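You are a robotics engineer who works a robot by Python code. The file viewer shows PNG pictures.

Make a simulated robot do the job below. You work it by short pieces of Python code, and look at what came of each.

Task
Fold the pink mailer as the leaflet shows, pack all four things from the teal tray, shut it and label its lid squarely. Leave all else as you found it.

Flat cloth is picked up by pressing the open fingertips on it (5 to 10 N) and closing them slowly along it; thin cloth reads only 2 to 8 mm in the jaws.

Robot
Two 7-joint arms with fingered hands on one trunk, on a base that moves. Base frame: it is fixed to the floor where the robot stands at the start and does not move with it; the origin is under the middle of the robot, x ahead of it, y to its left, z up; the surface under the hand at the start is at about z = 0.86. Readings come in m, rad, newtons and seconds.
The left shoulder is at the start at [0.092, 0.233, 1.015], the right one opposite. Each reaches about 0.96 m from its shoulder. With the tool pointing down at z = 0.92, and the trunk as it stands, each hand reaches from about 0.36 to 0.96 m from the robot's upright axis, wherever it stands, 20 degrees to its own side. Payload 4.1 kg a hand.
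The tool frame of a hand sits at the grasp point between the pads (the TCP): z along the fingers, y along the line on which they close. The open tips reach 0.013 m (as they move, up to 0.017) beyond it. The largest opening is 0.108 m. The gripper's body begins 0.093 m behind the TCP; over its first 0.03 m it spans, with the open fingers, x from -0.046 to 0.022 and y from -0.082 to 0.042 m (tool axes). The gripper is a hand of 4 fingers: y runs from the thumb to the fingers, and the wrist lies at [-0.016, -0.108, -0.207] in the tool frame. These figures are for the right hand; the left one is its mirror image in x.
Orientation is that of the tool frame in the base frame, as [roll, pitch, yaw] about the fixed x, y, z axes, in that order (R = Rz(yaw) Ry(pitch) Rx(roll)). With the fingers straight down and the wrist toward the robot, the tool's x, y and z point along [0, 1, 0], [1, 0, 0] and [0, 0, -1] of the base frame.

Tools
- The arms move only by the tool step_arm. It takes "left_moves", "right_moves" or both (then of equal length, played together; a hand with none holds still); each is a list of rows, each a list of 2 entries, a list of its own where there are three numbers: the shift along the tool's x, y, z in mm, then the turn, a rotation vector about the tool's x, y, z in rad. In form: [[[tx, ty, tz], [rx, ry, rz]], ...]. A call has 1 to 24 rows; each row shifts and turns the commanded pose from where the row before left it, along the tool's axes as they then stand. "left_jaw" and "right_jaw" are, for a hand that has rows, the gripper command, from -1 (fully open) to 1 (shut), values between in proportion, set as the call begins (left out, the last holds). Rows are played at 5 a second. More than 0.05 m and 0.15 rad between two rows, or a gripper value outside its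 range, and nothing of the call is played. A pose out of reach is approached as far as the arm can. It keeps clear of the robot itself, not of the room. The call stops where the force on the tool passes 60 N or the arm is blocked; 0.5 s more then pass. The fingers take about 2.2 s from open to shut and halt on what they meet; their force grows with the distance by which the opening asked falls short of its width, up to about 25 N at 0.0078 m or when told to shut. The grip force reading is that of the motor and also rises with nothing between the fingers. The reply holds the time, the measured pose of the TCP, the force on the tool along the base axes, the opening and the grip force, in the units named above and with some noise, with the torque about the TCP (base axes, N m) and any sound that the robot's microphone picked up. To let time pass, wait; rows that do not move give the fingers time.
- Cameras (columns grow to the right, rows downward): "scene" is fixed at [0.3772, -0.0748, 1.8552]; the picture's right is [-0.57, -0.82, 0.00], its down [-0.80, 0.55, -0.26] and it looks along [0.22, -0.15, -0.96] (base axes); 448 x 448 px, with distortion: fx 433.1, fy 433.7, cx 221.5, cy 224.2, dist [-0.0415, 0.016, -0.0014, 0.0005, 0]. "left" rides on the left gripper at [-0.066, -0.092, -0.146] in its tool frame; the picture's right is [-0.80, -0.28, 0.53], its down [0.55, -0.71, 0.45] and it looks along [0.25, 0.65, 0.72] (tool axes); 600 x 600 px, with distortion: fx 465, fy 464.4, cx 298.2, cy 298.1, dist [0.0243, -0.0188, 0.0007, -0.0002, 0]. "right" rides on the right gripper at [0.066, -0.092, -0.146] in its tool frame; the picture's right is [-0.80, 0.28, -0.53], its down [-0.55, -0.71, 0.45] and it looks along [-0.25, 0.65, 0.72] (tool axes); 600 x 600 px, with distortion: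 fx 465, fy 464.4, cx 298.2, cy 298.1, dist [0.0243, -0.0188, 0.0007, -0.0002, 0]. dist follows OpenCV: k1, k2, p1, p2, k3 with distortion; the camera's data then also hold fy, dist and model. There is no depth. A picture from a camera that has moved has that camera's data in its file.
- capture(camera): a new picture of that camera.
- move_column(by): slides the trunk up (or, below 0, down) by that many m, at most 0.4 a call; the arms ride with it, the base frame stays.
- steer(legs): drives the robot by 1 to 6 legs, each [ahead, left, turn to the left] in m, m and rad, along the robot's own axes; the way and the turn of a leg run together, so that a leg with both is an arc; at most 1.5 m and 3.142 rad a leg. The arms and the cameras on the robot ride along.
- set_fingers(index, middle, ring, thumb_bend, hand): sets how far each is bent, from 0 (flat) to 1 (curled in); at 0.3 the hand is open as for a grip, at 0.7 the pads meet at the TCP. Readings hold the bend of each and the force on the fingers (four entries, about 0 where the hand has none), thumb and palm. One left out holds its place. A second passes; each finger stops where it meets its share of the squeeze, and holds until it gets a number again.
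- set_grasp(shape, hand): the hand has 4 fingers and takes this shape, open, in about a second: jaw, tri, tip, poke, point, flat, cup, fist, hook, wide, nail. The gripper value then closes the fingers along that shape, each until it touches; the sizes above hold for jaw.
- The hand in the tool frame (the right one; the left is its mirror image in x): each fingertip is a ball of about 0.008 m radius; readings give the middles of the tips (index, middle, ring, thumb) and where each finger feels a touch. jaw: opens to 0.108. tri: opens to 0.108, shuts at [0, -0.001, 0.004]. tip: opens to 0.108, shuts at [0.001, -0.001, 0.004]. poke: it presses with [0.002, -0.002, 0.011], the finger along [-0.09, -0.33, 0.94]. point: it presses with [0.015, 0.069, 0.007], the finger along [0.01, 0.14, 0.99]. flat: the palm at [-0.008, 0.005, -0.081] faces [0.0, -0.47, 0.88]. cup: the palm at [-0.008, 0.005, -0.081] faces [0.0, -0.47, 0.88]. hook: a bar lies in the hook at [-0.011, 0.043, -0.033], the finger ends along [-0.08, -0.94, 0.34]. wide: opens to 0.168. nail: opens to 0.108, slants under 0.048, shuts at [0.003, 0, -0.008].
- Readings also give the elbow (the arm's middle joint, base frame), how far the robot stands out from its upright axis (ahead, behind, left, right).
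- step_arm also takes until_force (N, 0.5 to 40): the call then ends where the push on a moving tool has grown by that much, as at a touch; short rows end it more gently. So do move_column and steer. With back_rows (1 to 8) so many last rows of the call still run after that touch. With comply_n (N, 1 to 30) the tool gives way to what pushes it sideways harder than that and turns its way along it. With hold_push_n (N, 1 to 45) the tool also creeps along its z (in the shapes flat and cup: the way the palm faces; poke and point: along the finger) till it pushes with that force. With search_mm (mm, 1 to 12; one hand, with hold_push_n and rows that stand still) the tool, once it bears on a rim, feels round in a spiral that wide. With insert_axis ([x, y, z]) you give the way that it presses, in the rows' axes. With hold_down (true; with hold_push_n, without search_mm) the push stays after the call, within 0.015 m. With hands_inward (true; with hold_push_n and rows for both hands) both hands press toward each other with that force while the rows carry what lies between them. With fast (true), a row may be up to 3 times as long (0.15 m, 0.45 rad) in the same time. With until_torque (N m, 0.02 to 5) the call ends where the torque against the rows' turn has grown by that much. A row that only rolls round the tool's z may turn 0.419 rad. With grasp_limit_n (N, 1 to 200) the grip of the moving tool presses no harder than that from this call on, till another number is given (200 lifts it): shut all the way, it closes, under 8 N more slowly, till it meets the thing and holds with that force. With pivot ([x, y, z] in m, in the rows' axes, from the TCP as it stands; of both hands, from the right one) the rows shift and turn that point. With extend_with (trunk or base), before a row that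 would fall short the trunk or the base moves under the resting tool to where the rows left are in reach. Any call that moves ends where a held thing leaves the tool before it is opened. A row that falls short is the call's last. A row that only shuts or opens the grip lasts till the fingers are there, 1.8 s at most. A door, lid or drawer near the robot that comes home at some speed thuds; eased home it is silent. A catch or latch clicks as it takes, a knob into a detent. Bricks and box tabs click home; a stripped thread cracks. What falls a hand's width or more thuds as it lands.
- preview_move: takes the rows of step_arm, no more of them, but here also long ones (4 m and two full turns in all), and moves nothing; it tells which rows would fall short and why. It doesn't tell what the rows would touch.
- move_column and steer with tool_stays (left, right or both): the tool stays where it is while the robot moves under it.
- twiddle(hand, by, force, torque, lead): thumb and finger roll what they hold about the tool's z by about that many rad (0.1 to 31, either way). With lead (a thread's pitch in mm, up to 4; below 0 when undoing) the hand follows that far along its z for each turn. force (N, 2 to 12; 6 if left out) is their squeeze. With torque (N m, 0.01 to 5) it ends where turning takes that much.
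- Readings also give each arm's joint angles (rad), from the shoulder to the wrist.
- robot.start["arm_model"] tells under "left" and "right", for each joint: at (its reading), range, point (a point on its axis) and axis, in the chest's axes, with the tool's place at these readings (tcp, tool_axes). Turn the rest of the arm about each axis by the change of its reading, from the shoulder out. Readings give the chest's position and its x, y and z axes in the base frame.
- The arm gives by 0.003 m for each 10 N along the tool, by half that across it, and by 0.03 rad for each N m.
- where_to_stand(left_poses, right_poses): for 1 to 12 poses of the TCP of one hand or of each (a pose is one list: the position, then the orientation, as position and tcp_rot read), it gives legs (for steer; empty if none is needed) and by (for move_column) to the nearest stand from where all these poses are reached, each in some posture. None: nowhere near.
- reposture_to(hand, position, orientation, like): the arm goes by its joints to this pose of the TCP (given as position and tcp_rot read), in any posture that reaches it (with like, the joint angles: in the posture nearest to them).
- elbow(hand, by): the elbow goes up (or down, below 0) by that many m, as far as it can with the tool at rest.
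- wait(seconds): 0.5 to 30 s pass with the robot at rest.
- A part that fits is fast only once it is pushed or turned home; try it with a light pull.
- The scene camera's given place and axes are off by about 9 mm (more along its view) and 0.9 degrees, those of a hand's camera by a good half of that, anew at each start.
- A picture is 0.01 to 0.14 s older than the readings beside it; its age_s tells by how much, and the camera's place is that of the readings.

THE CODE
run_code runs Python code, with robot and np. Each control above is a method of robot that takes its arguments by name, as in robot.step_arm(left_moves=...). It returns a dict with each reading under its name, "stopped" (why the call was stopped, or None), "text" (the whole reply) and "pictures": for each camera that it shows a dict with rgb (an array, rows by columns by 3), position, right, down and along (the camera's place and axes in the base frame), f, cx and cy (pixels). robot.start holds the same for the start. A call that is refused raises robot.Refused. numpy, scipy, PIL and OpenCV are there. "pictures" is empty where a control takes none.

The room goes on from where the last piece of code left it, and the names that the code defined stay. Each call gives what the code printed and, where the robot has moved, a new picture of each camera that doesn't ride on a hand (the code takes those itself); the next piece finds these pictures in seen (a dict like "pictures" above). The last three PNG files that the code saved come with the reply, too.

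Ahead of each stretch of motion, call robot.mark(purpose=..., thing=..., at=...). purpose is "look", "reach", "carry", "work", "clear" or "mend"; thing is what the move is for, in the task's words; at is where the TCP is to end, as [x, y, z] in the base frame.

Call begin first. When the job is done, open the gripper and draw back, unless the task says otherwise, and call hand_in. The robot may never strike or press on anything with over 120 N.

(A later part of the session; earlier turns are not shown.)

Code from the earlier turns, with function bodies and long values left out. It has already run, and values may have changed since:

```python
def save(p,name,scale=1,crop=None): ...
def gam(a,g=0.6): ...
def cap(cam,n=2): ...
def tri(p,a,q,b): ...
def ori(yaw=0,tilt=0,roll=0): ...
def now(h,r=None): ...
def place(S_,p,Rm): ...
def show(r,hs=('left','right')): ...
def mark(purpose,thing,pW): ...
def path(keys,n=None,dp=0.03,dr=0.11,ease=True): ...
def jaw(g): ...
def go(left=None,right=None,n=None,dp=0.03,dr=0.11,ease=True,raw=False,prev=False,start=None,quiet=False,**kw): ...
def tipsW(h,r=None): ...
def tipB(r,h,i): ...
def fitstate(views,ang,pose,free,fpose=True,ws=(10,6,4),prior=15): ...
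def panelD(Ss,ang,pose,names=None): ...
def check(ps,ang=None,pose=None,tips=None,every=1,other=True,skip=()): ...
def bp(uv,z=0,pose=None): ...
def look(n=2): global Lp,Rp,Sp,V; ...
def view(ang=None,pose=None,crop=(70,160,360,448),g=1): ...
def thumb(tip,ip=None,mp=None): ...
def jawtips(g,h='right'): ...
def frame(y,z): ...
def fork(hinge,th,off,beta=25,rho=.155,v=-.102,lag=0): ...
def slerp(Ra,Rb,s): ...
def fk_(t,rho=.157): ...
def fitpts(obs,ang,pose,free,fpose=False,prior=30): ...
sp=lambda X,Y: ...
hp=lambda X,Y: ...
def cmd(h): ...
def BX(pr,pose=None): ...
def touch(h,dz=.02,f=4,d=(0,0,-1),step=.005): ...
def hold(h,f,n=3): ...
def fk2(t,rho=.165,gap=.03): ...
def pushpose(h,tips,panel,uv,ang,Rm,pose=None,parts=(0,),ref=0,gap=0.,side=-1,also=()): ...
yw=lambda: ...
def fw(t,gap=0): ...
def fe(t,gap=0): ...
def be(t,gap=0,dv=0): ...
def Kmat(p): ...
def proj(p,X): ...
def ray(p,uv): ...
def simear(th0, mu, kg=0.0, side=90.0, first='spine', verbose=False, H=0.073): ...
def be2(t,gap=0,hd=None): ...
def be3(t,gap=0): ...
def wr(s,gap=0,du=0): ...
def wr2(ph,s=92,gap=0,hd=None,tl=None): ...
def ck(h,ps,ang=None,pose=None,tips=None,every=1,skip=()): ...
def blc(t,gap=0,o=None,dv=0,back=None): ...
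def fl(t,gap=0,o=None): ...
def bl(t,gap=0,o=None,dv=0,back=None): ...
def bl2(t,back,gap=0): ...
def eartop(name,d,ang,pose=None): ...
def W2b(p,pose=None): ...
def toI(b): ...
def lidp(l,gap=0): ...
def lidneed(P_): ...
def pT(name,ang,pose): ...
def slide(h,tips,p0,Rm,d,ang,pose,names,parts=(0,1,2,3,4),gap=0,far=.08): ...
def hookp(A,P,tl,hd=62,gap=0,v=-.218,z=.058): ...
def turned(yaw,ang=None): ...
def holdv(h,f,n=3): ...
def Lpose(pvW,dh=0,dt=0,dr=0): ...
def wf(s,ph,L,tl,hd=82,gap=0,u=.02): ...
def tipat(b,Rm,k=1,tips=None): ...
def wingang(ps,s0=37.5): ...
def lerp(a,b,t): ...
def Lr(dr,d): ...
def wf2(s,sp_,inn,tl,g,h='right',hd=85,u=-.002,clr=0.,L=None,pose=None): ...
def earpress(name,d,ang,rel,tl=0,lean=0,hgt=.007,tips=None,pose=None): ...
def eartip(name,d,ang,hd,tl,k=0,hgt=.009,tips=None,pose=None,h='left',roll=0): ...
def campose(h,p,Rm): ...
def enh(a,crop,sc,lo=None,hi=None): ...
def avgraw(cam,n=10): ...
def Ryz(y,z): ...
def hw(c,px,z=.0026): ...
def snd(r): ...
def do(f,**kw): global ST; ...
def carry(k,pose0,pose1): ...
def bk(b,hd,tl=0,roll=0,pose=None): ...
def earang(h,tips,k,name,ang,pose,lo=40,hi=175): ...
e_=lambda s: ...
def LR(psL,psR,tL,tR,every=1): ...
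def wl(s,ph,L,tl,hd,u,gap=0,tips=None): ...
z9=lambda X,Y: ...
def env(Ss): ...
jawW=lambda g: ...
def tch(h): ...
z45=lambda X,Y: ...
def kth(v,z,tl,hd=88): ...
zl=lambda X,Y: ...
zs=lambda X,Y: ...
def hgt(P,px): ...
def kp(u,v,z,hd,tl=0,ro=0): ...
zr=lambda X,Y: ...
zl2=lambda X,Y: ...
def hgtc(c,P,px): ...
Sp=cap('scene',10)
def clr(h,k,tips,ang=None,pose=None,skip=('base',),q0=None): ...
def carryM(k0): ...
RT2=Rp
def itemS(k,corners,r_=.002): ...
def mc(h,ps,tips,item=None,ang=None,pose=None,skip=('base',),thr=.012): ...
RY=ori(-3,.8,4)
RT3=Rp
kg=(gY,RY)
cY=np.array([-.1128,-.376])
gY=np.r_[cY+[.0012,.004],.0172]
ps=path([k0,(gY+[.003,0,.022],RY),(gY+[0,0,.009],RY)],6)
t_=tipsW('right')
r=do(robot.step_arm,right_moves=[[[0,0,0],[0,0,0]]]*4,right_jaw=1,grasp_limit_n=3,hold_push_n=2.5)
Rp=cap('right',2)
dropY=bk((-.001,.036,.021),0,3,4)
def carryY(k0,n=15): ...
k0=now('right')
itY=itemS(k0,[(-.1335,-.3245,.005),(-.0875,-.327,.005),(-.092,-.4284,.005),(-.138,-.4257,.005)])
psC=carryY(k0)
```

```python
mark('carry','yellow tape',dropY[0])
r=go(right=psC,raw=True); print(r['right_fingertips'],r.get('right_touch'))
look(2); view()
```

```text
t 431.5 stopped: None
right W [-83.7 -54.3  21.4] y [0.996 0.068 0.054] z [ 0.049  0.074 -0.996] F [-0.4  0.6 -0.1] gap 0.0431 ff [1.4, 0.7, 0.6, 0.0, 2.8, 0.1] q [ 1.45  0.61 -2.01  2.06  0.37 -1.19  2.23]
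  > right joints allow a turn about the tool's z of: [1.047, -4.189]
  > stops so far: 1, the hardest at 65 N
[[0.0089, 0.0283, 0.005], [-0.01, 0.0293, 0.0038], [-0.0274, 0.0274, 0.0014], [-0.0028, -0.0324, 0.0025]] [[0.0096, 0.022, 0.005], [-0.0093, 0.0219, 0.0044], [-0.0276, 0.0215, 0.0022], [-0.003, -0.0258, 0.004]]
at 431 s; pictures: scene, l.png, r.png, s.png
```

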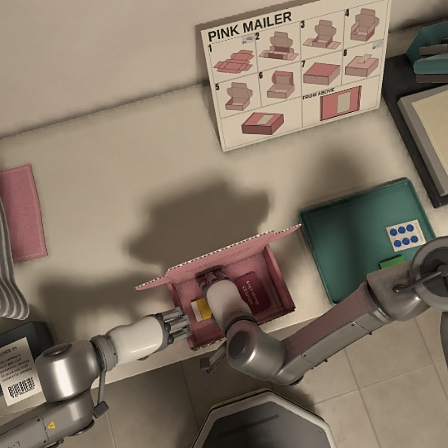

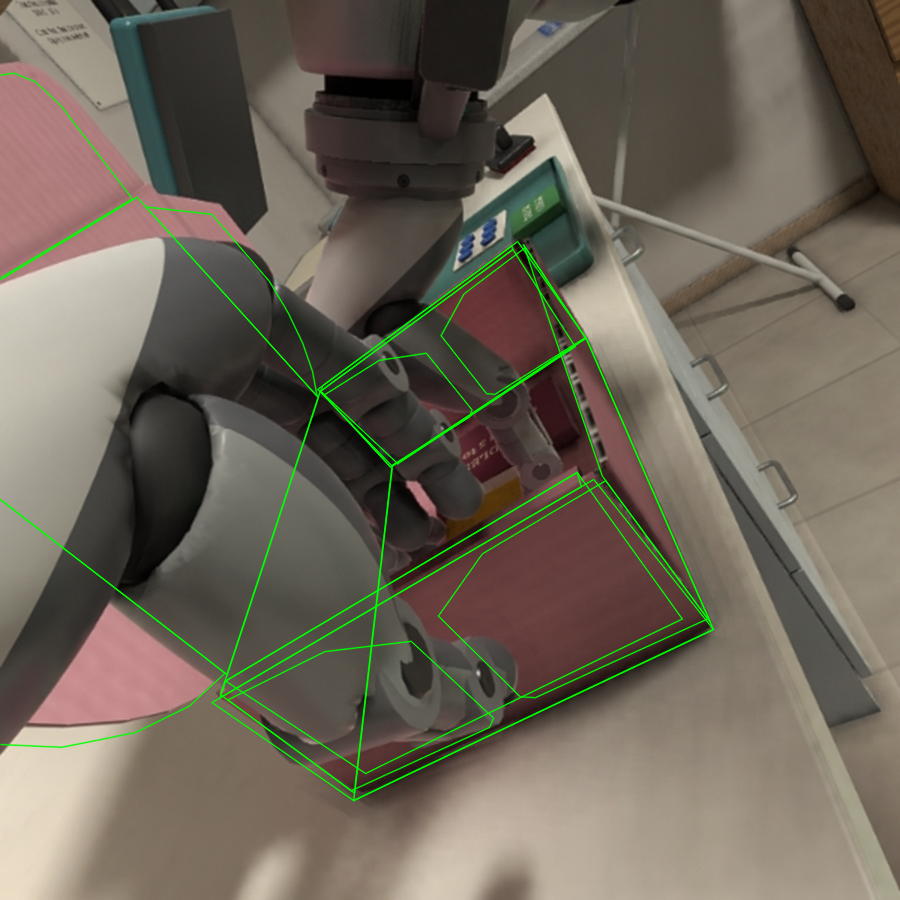

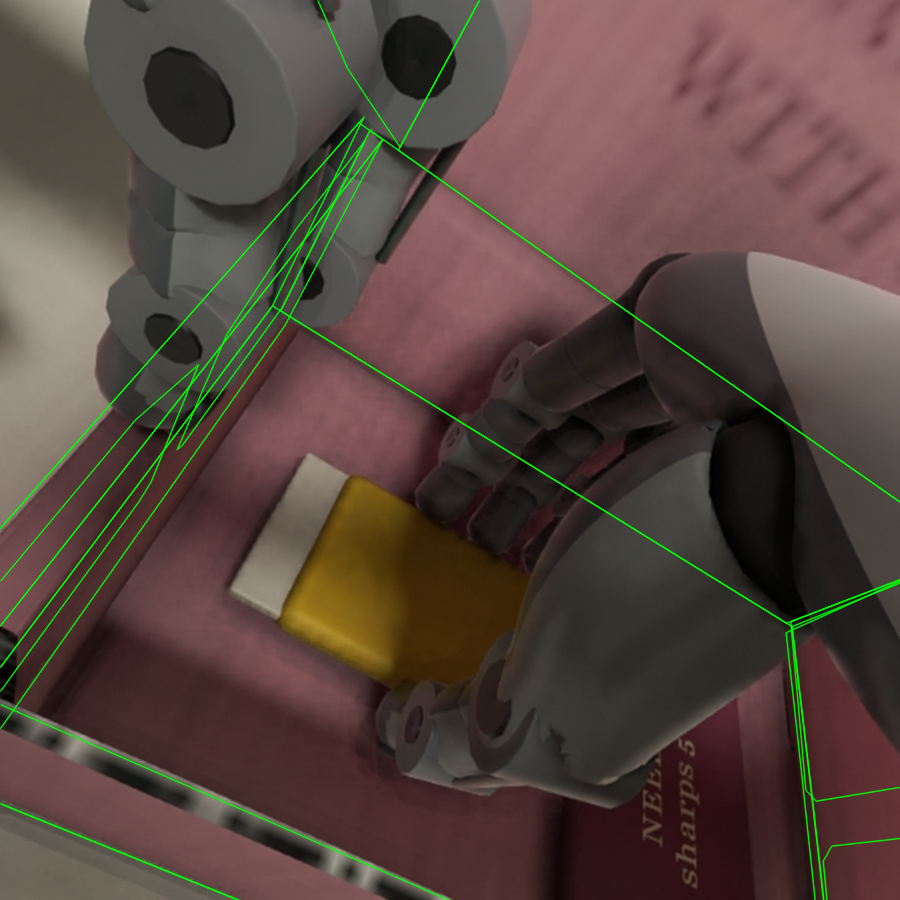

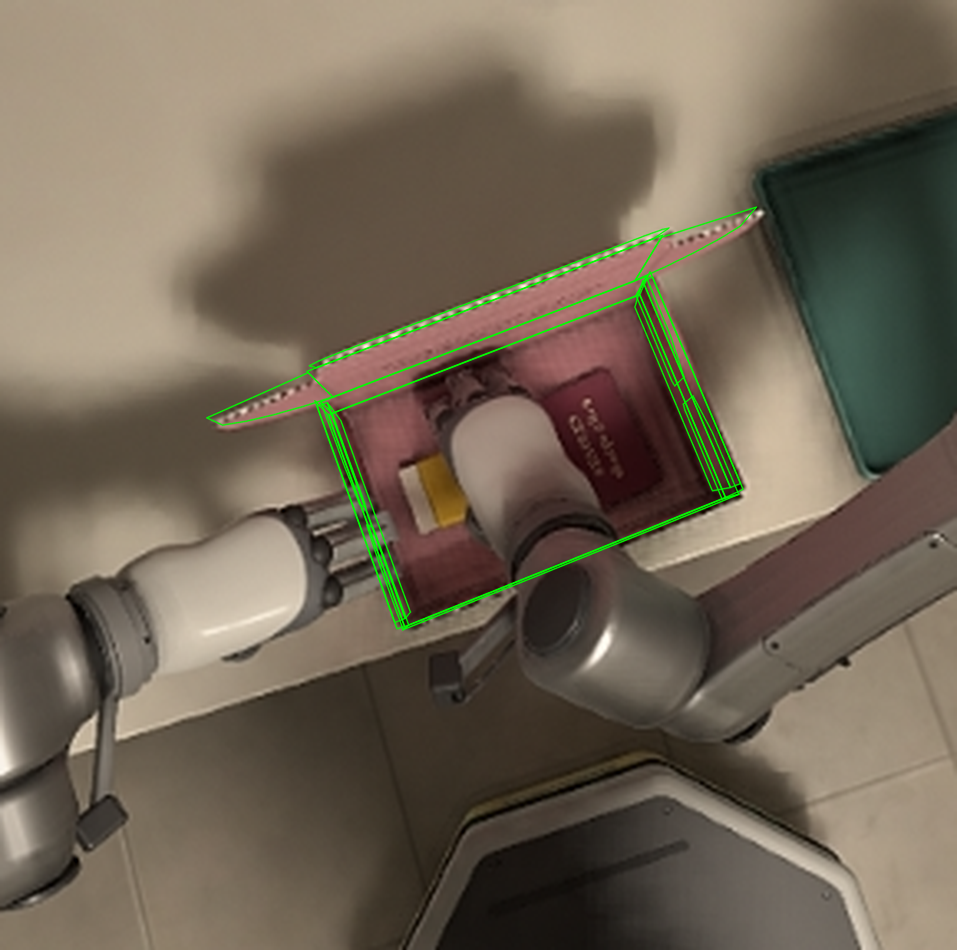

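```python
k0=now('right'); RG=ori(89.5,.5,3); gG=np.r_[-.1365,-.4743,.0178]
KG=(gG+[.002,0,.026],RG)
keys=[k0,(k0[0]+[-.002,-.001,.03],k0[1]),bk((-.01,-.0,.085),0,6,3),bk((-.02,-.11,.106),8,9,2),kp(-.108,-.35,.10,48,7,2),kp(-.126,-.45,.075,82,3,3),KG]
psA=path(keys,22); m=mc('right',psA,jawtips(.07)); go(right=psA,raw=True,prev=True)
if m>.004:
    mark('clear','yellow tape',psA[4][0])
    r=go(right=[k0]*2,raw=True,right_jaw=jaw(.069),quiet=True)
    mark('reach','green chalk box',gG)
    r=go(right=psA,raw=True,start={'right':k0}); print(np.round(tipsW('right')*1e3,1))
    look(3); view(); save(gam(Rp['rgb'],.8),'r.png',1.5)
```

```text
0 hand:lid 8; 1 hand:lid 9
22 rows every row is in reach
right fingertips at the last pose, as now bent (base frame): [[0.286, -0.469, 0.899], [0.305, -0.474, 0.899], [0.322, -0.48, 0.901], [0.28, -0.531, 0.9]]
t 439.0 stopped: None
right W [-135.3 -475.9   43.4] y [0.01  1.    0.011] z [-0.054  0.011 -0.998] F [ 0.3  0.5 -0.5] gap 0.071 ff [0.0, 0.1, 0.0, 0.0, 0.1, 0.0] q [ 1.29  1.43 -2.07  1.46 -0.35  0.93  1.09]
  > right joints allow a turn about the tool's z of: [3.316, -4.887]
  > stops so far: 1, the hardest at 65 N
[[-144.  -433.8   39.2]
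 [-124.5 -433.1   39.2]
 [-106.7 -433.2   41.4]
 [-131.  -517.9   39.6]]
at 439 s; pictures: scene, l.png, s.png, r.png
```

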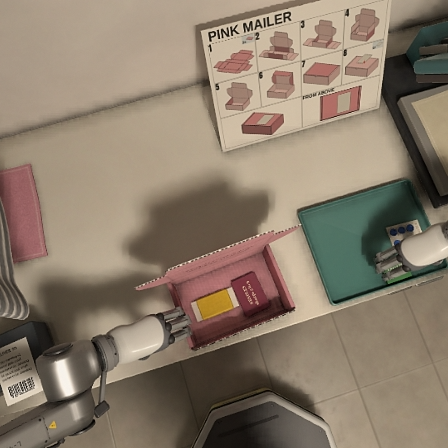

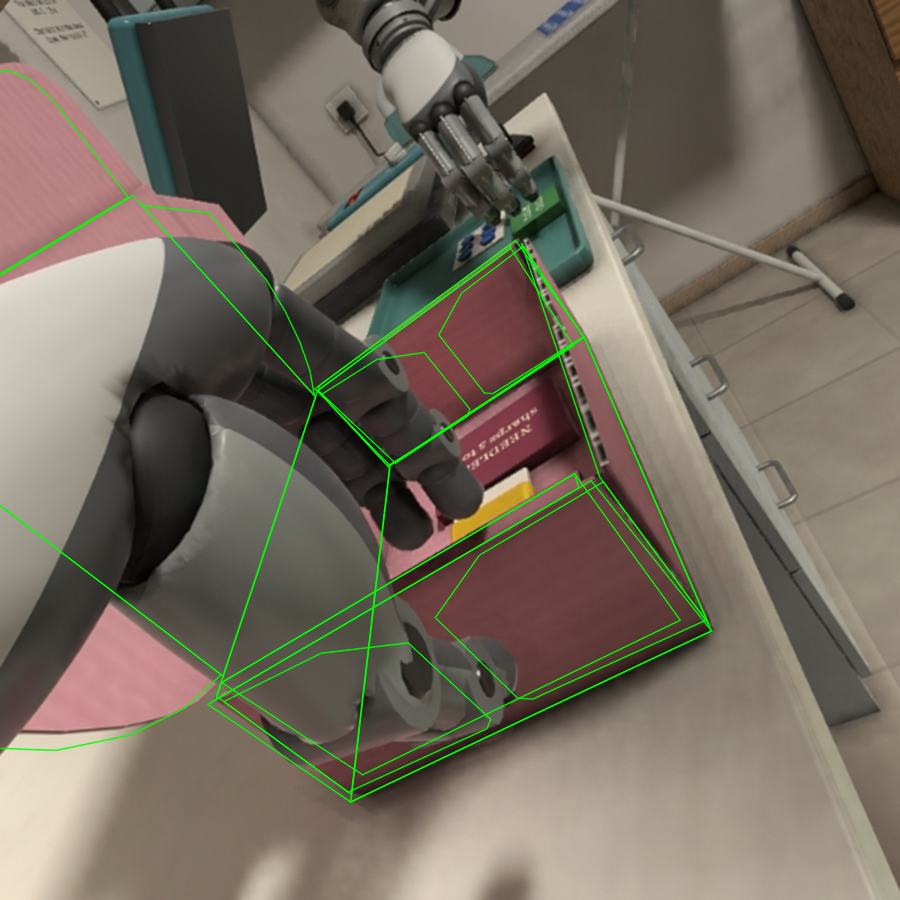

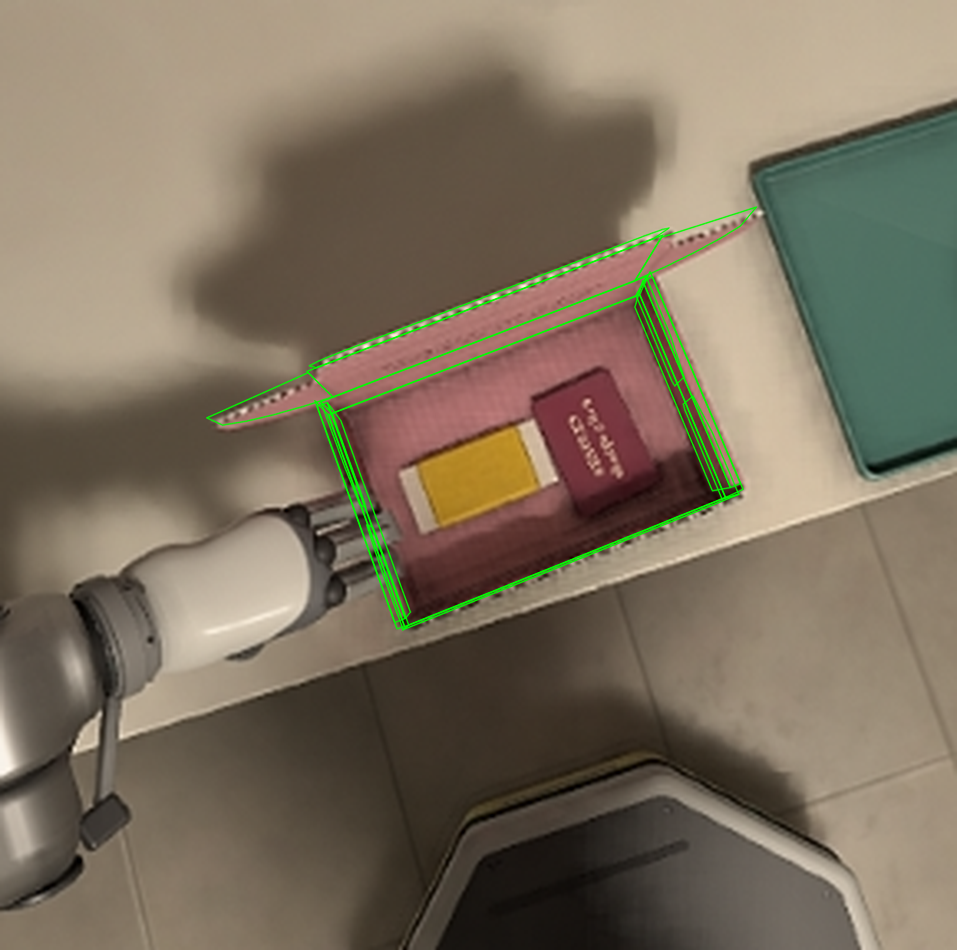

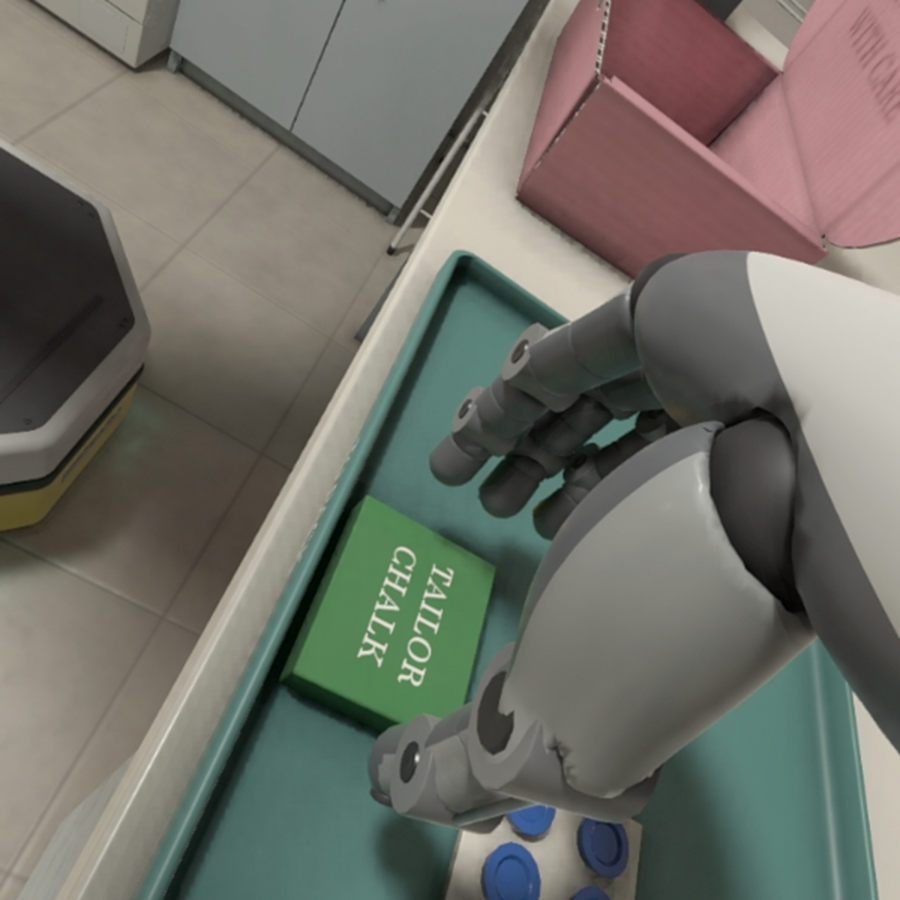

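```python
RT4=Rp
Cg=[hw(Rp,hp(*p),.0145) for p in((367,496),(495,569),(289,672))]; print((np.array(Cg)*1e3).round(1))
for nm,a,b in (('gBL',(495,569),(203,643)),('gFL',(367,496),(3,537))):
    P,e=tri(RT4,hp(*a),RT2,hp(*b)); print(nm,(P*1e3).round(1),round(e*1e3,1))
cg=(Cg[1]+Cg[2])/2; print(cg)
p0,R0=now('right'); d=np.r_[-.001,cg[1]-p0[1]+.0005,0]
if abs(d[1])<.005:
    ps=[(p0+d*.7+[0,0,-.009],RG),(p0+d+[0,0,-.017],RG)]+[(p0+d+[0,0,-.017-.003*i],RG) for i in range(1,5)]
    r=go(right=ps,raw=True,until_force=2.5); print(np.round(tipsW('right')*1e3,1))
    if tipsW('right')[:,2].min()<.0145:
        p0,R0=now('right')
        r=go(right=[(p0,R0)]*4,raw=True,right_jaw=1,grasp_limit_n=5); print(np.round(tipsW('right')*1e3,1),r['right_fingertips'],r.get('right_touch'),r['right_grasp_force'])
Rp=cap('right',2); save(gam(Rp['rgb'],.8),'r.png',1.5)
k0=now('right'); itG=itemS(k0,[(-.159,-.446,.004),(-.11,-.446,.004),(-.11,-.503,.004),(-.159,-.503,.004)])
dropG=bk((-.003,-.047,.0255),0,1,3)
keys=[k0,(k0[0]+[.005,0,.03],k0[1]),kp(-.118,-.42,.088,70,4,3),kp(-.10,-.30,.114,36,9,3),bk((-.012,-.09,.112),8,7,3),bk((-.006,-.05,.075),0,3,3),dropG]
psC=path(keys,21); print(mc('right',psC,jawtips(.06),itG)); print((np.array([W2b(p) for p in place(itG,*dropG)[::8,:3]])*1e3).round(1)); go(right=psC,raw=True,prev=True);
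```

```text
[[-159.7 -445.9   14.5]
 [-110.7 -445.5   14.5]
 [-159.8 -505.2   14.5]]
gBL [-109.8 -444.9   13.1] 0.8
gFL [-159.2 -444.8   12.5] 0.7
[-0.1352 -0.4754  0.0145]
t 441.3 stopped: stopped in row 6 (right hand): the force on the tool changed by as much as was asked; the commanded pose now lies on the row's line, as far along as the tool got
right W [-137.2 -474.3   17.3] y [0.01  1.    0.011] z [-0.053  0.011 -0.999] F [0.4 0.5 0.5] gap 0.0703 ff [0.0, 1.0, 0.1, 0.0, 0.1, 0.1] q [ 1.24  1.39 -2.06  1.43 -0.32  0.9   1.04]
  > right joints allow a turn about the tool's z of: [3.316, -5.585]
  > stops so far: 1, the hardest at 65 N
  > stopped in row 6 (right hand): the force on the tool changed by as much as was asked; the commanded pose now lies on the row's line, as far along as the tool got
[[-146.4 -432.4   14. ]
 [-126.4 -431.5   13.1]
 [-108.7 -431.6   15.4]
 [-132.9 -516.3   13.5]]
t 443.0 stopped: None
right W [-137.3 -474.4   17.2] y [0.01 1.   0.01] z [-0.053  0.01  -0.999] F [ 0.1 -0.6  1.1] gap 0.0555 ff [2.9, 2.6, 0.8, 0.1, 4.9, 0.0] q [ 1.24  1.39 -2.06  1.43 -0.32  0.9   1.04]
  > right joints allow a turn about the tool's z of: [3.316, -5.585]
  > stops so far: 1, the hardest at 65 N
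[[-146.7 -441.    13.1]
 [-127.1 -440.7   13. ]
 [-109.  -439.7   16. ]
 [-134.4 -514.    13.6]] [[0.0095, 0.0333, 0.0049], [-0.0101, 0.0338, 0.004], [-0.028, 0.035, 0.0001], [-0.0034, -0.0396, 0.003]] [[0.009, 0.0271, 0.0041], [-0.0115, 0.0302, 0.0077], [-0.026, 0.0294, -0.0003], [-0.0035, -0.0324, 0.0034]] 4.8
20 hand:back 11
0.011488894894179275
[[ 25.3 -25.   12.5]
 [ 25.7 -74.   12.5]
 [-31.2 -74.6  12.1]
 [-31.7 -25.6  12.1]]
21 rows every row is in reach
right fingertips at the last pose, as now bent (base frame): [[0.471, -0.19, 0.88], [0.468, -0.209, 0.88], [0.465, -0.227, 0.883], [0.398, -0.187, 0.88]]
at 443 s; pictures: scene, r.png
```

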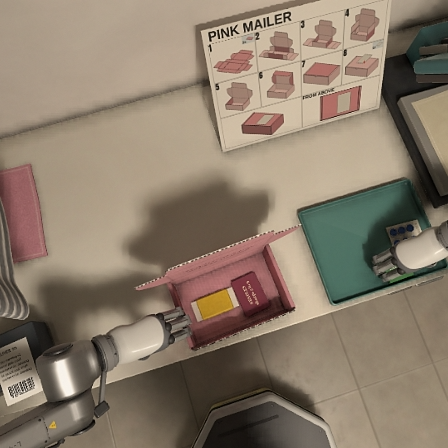

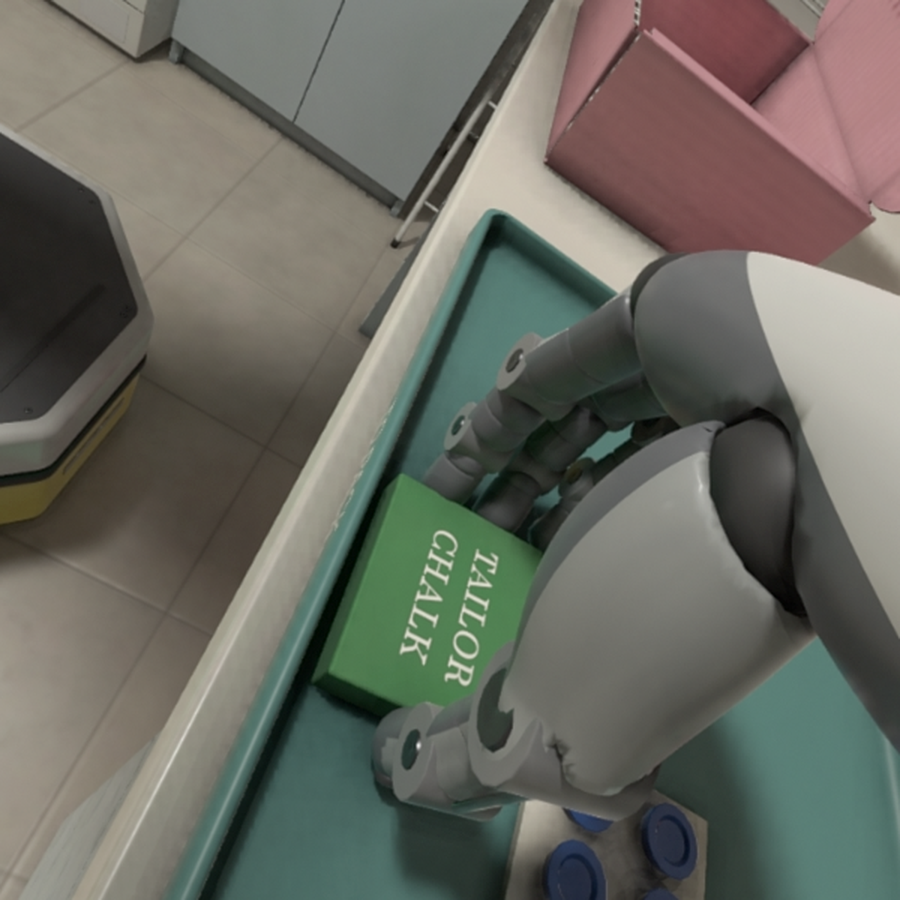

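```python
RT5=Rp
mark('carry','green chalk box',dropG[0])
r=go(right=psC,raw=True); print(r['right_fingertips'],r.get('right_touch'))
look(2); view()
save(enh(RT5['rgb'].astype(float),(320,510,500,600),5),'l.png')
```

```text
t 447.7 stopped: None
right W [ -80.9 -138.7   25.4] y [0.997 0.079 0.013] z [ 0.009  0.05  -0.999] F [1.1 0.5 4.7] gap 0.0555 ff [3.0, 1.4, 0.8, 0.0, 9.2, 0.0] q [ 1.52  0.8  -2.14  2.13  0.32 -1.03  2.23]
  > right joints allow a turn about the tool's z of: [1.396, -6.283]
  > stops so far: 1, the hardest at 65 N
[[0.0095, 0.0333, 0.0049], [-0.0101, 0.0338, 0.004], [-0.028, 0.035, 0.0001], [-0.0041, -0.0385, 0.0026]] [[0.0091, 0.0278, 0.0038], [-0.0096, 0.0273, 0.0037], [-0.0262, 0.0287, -0.0002], [-0.0017, -0.0369, 0.0075]]
at 448 s; pictures: scene, r.png, s.png, l.png
```

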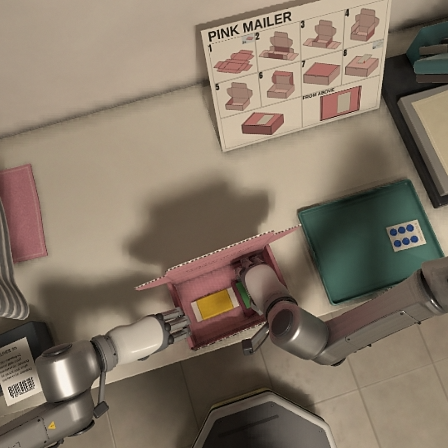

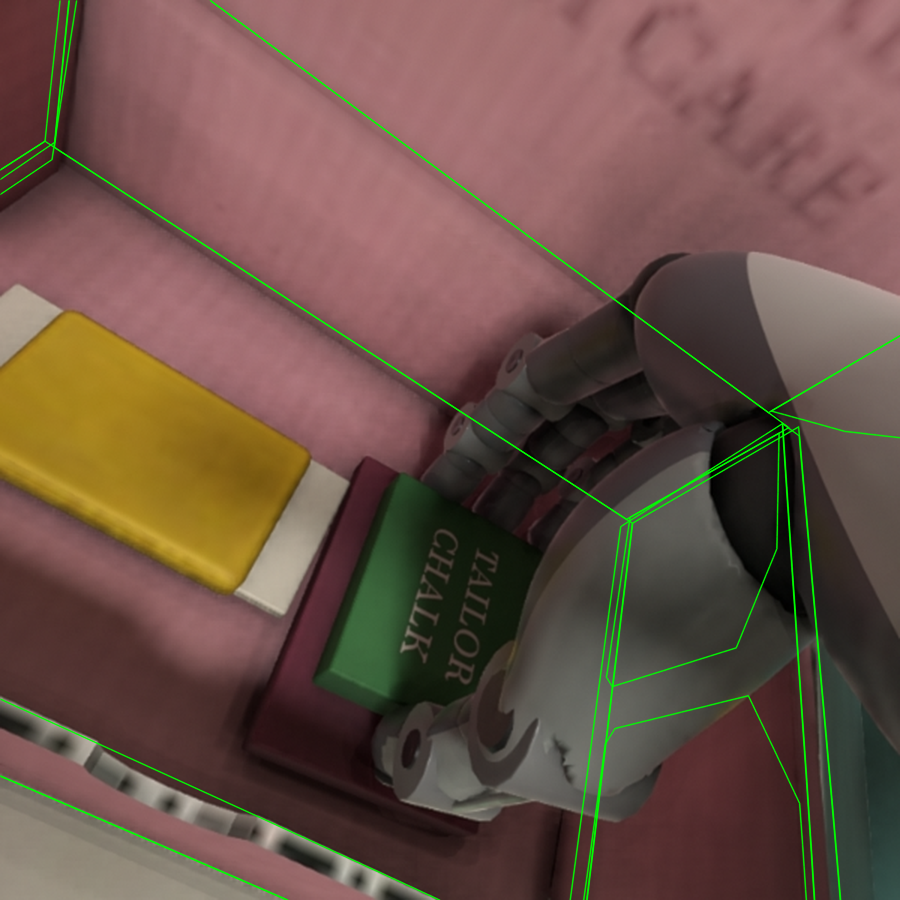

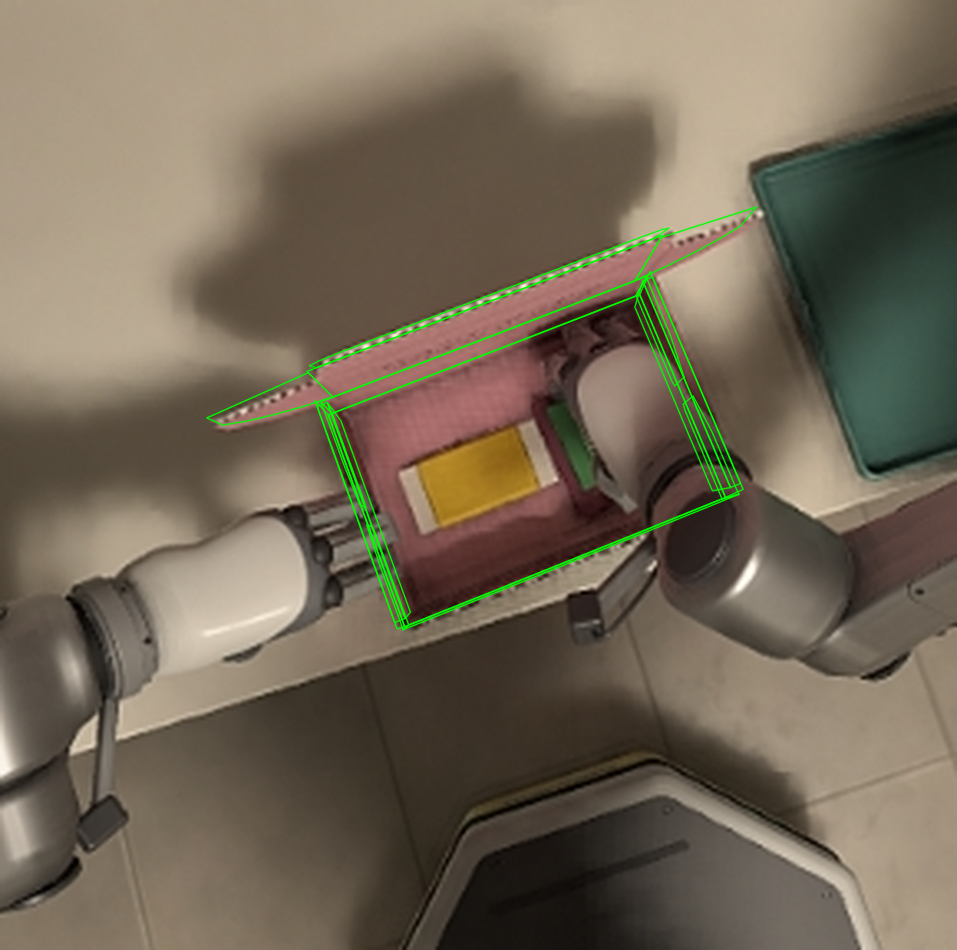

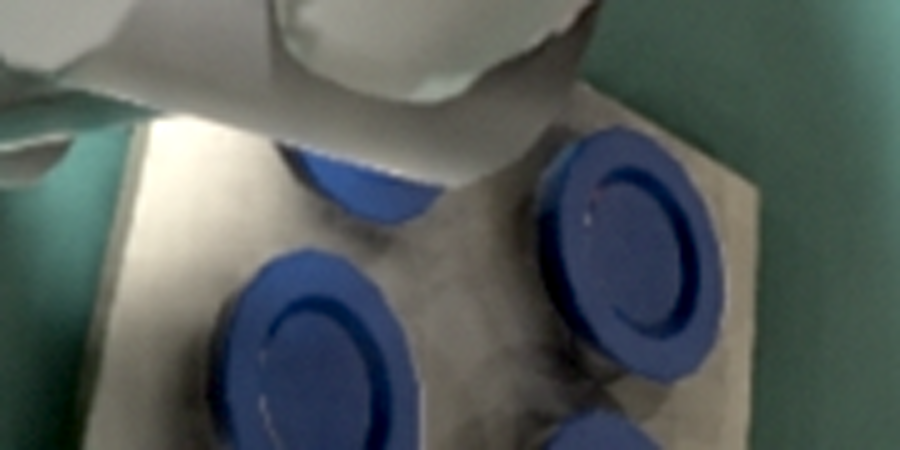

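```python
k0=now('right'); k1=(k0[0]+[0,0,.0025],k0[1]); RB=ori(-2.5,.3,3); gB=np.r_[-.066,-.527,.0172]
KB=(gB+[0,0,.022],RB)
keys=[k1,(k1[0]+[-.002,0,.03],k1[1]),bk((-.012,-.058,.095),0,6,3),bk((-.022,-.14,.108),-3,9,2),kp(-.088,-.37,.092,-2,6,2),kp(-.068,-.505,.06,-2.5,1,3),KB]
psA=path(keys,20); m=mc('right',psA,jawtips(.072)); go(right=psA,raw=True,prev=True)
if m>.004:
    mark('clear','green chalk box',psA[4][0])
    r=go(right=[k1]*2,raw=True,right_jaw=jaw(.070),quiet=True)
    mark('reach','button card',gB)
    r=go(right=psA,raw=True,start={'right':k1}); print(np.round(tipsW('right')*1e3,1))
    look(3); view(); save(gam(Rp['rgb'],.8),'r.png',1.5)
```

```text
0 hand:lid 8; 1 hand:lid 9
20 rows every row is in reach
right fingertips at the last pose, as now bent (base frame): [[0.369, -0.57, 0.893], [0.364, -0.588, 0.893], [0.359, -0.605, 0.896], [0.298, -0.558, 0.894]]
t 454.3 stopped: None
right W [ -68.2 -529.2   35.5] y [ 0.999 -0.045  0.011] z [ 0.013  0.056 -0.998] F [-0.3 -1.2  0.5] gap 0.0706 ff [0.0, 0.0, 0.0, 0.0, 0.0, 0.0] q [ 1.27  1.55 -2.1   1.85  0.11 -0.3   1.9 ]
  > right joints allow a turn about the tool's z of: [2.793, -6.283]
  > stops so far: 1, the hardest at 65 N
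[[ -25.9 -521.6   31.4]
 [ -27.5 -539.6   31.5]
 [ -26.5 -558.5   34.2]
 [-111.8 -531.7   31.3]]
at 454 s; pictures: scene, l.png, s.png, r.png
```

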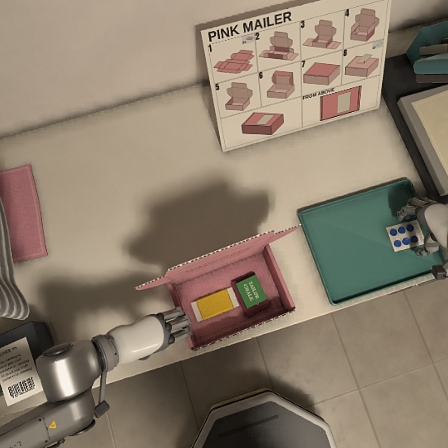

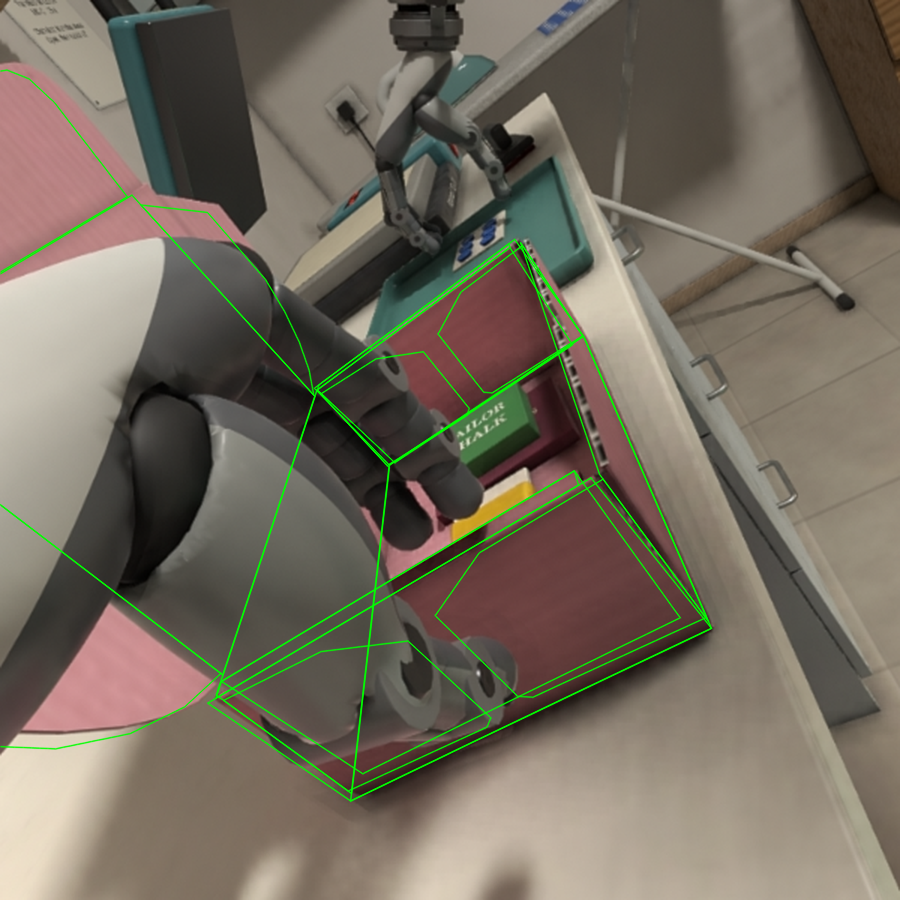

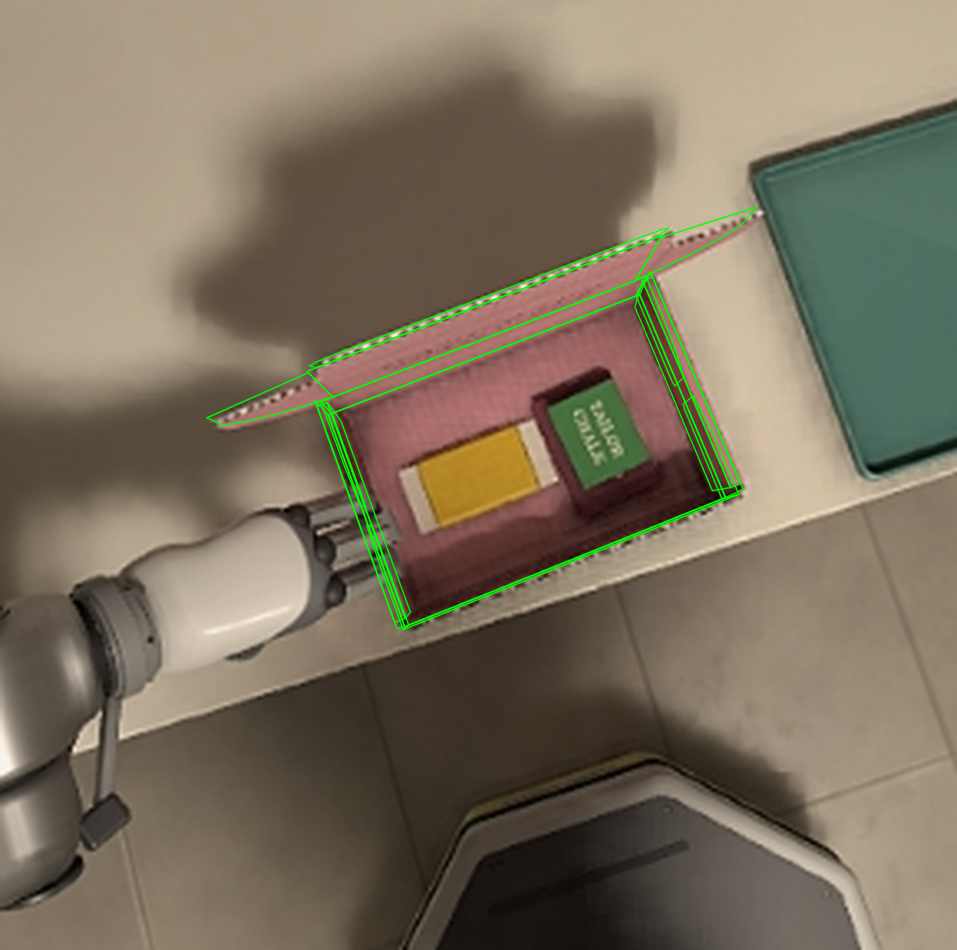

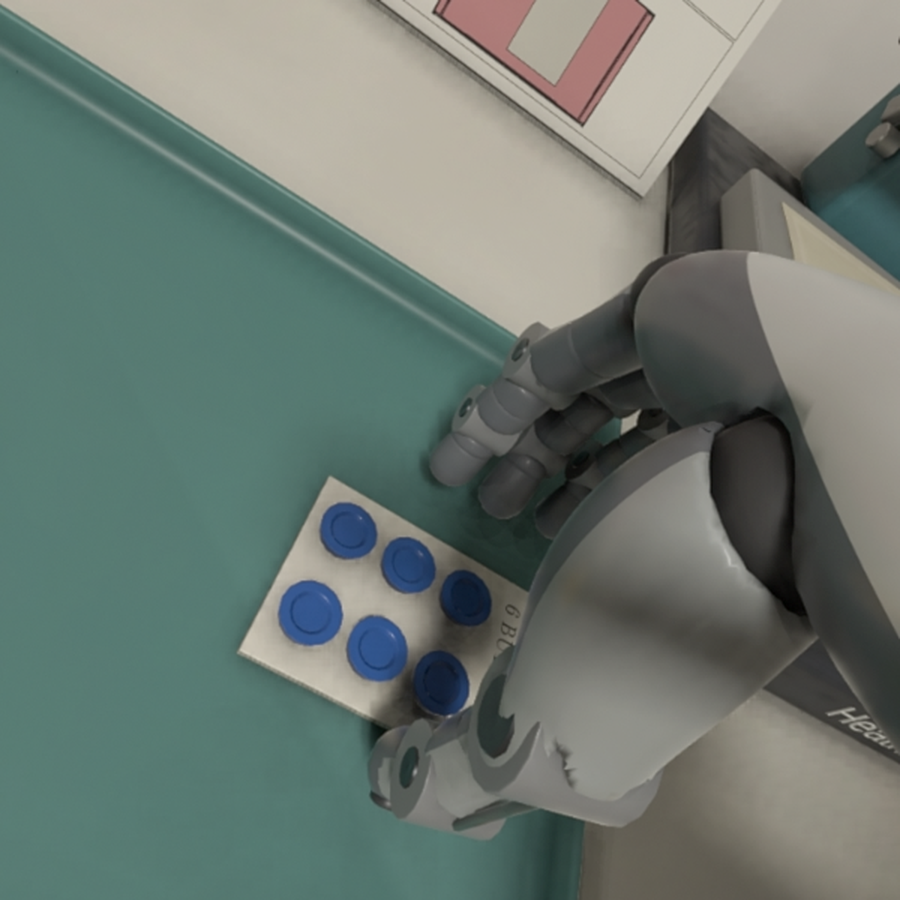

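```python
RT6=Rp
Cb=[hw(Rp,hp(*p),.006) for p in((330,477),(239,650))]; print((np.array(Cb)*1e3).round(1))
Bb=[hw(Rp,hp(*p),.010) for p in((348,530),(408,565),(465,597),(310,612),(377,648),(441,683))]; print((np.array(Bb)*1e3).round(1))
for nm,a,b in (('btnBL',(348,530),(602,847)),('btnFM',(377,648),None)):
    if b: P,e=tri(RT6,hp(*a),RT4,hp(*b)); print(nm,(P*1e3).round(1),round(e*1e3,1))
cb=(Bb[1]+Bb[4])/2; p0,R0=now('right'); d=np.r_[cb[0]+.001-p0[0],cb[1]-.001-p0[1],0]; print(d)
if np.abs(d).max()<.006:
    ps=[(p0+d+[0,0,-.010],RB)]+[(p0+d+[0,0,-.010-.003*i],RB) for i in range(1,6)]
    r=go(right=ps,raw=True,until_force=2.5); print(np.round(tipsW('right')*1e3,1),r.get('right_touch'))
    if tipsW('right')[:,2].min()<.0145:
        r=do(robot.step_arm,right_moves=[[[0,0,0],[0,0,0]]]*4,right_jaw=1,grasp_limit_n=2.5,hold_push_n=2.5); show(r,('right',))
        print(np.round(tipsW('right')*1e3,1),r['right_fingertips'],r.get('right_touch'),r['right_grasp_force'])
Rp=cap('right',2); save(gam(Rp['rgb'],.8),'r.png',1.5)
```

```text
[[ -37.2 -494.7    6. ]
 [ -96.3 -491.5    6. ]]
[[ -53.5 -505.2   10. ]
 [ -54.7 -526.    10. ]
 [ -55.5 -546.6   10. ]
 [ -81.1 -503.8   10. ]
 [ -82.2 -524.7   10. ]
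 [ -83.4 -545.7   10. ]]
btnBL [ -49.5 -506.6    4.9] 1.5
[0.0008 0.0028 0.    ]
t 456.4 stopped: stopped in row 6 (right hand): the force on the tool changed by as much as was asked; the commanded pose now lies on the row's line, as far along as the tool got
right W [ -69.3 -525.5   17.1] y [ 0.999 -0.047  0.008] z [ 0.01   0.05  -0.999] F [-0.5  0.7  0.6] gap 0.0709 ff [0.0, 1.0, 0.0, 0.0, 0.1, 0.0] q [ 1.23  1.51 -2.09  1.82  0.04 -0.31  1.98]
  > right joints allow a turn about the tool's z of: [2.793, -6.283]
  > stops so far: 1, the hardest at 65 N
  > stopped in row 6 (right hand): the force on the tool changed by as much as was asked; the commanded pose now lies on the row's line, as far along as the tool got
[[ -27.  -518.1   12.8]
 [ -28.7 -536.1   13.1]
 [ -27.7 -555.    15.9]
 [-113.  -528.    13. ]] [None, [-0.0139, 0.0423, 0.0128], None, None]
t 458.3 stopped: None
right W [ -68.4 -524.1   18.8] y [ 0.999 -0.047  0.007] z [ 0.009  0.05  -0.999] F [ 1.2 -0.1  2.9] gap 0.0431 ff [3.5, 0.0, 0.4, 0.0, 2.0, 0.0] q [ 1.24  1.51 -2.09  1.82  0.04 -0.31  1.97]
  > right joints allow a turn about the tool's z of: [2.793, -6.283]
  > stops so far: 1, the hardest at 65 N
[[ -40.5 -516.1   14.4]
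 [ -36.8 -534.2   14.8]
 [ -45.5 -552.7   17.7]
 [-100.2 -525.9   15.3]] [[0.0091, 0.0275, 0.005], [-0.0088, 0.032, 0.0038], [-0.0275, 0.0242, -0.0001], [-0.0034, -0.0317, 0.0031]] [[0.0118, 0.0271, 0.0117], None, [-0.0276, 0.0202, 0.0063], [-0.003, -0.0269, 0.0074]] 2.7
at 458 s; pictures: scene, r.png
```

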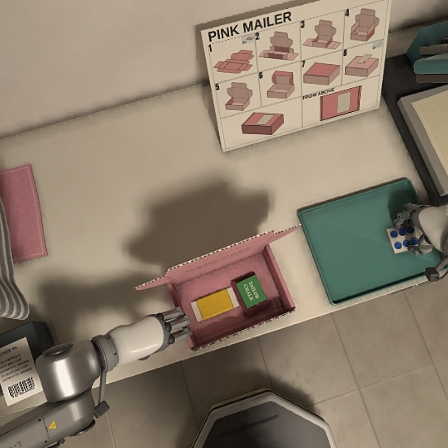

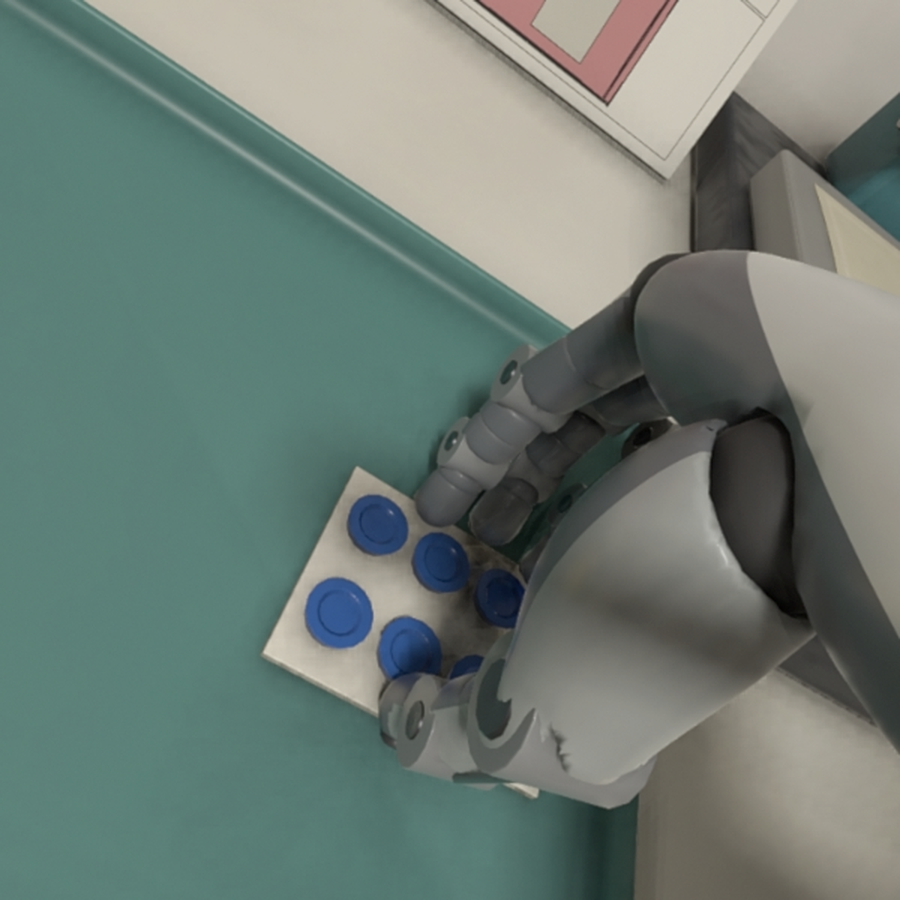

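```python
k0=now('right'); mark('mend','button card',k0[0]+[0,0,.014])
r=go(right=[(k0[0]+[0,0,z_],k0[1]) for z_ in (.001,.005,.011,.014)],raw=True,right_jaw=jaw(.066),quiet=True)
r=do(robot.set_grasp,shape='nail',hand='right'); print(r['right_fingertips'],r['right_finger_gap'],r['right_bend'])
r=do(robot.step_arm,right_moves=[[[0,0,0],[0,0,0]]],right_jaw=jaw(.068)); show(r,('right',)); print(r['right_fingertips'],r['right_bend']); print(np.round(tipsW('right')*1e3,1))
Rp=cap('right',4); Lp=cap('left',10); save(gam(Rp['rgb'],.8),'r.png',1.5); save(enh(Lp['rgb'].astype(float),(240,90,360,210),7.5),'l.png')
```

```text
[[-0.0001, 0.0599, 0.0033], [-0.0096, -0.004, -0.0444], [-0.0263, -0.0082, -0.0539], [-0.007, -0.0607, 0.002]] 0.0984 [0.31, 0.9, 0.92, 0.33]
t 461.8 stopped: None
right W [ -67.7 -526.7   30.9] y [ 0.999 -0.047  0.007] z [ 0.009  0.05  -0.999] F [-0.5  0.5  0.4] gap 0.0675 ff [0.0, 0.0, 0.1, 0.0, 0.0, 0.0] q [ 1.29  1.53 -2.13  1.84  0.09 -0.31  1.94]
  > right joints allow a turn about the tool's z of: [2.793, -6.283]
  > stops so far: 1, the hardest at 65 N
[[0.0002, 0.0412, 0.0025], [-0.0099, -0.0047, -0.0516], [-0.027, -0.0077, -0.0597], [-0.0042, -0.0422, 0.0015]] [0.46, 0.93, 0.95, 0.45]
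[[ -26.5 -528.3   28.7]
 [ -73.3 -538.9   81.9]
 [ -77.2 -556.3   89.1]
 [-110.1 -528.9   28.9]]
at 462 s; pictures: scene, r.png, l.png
```

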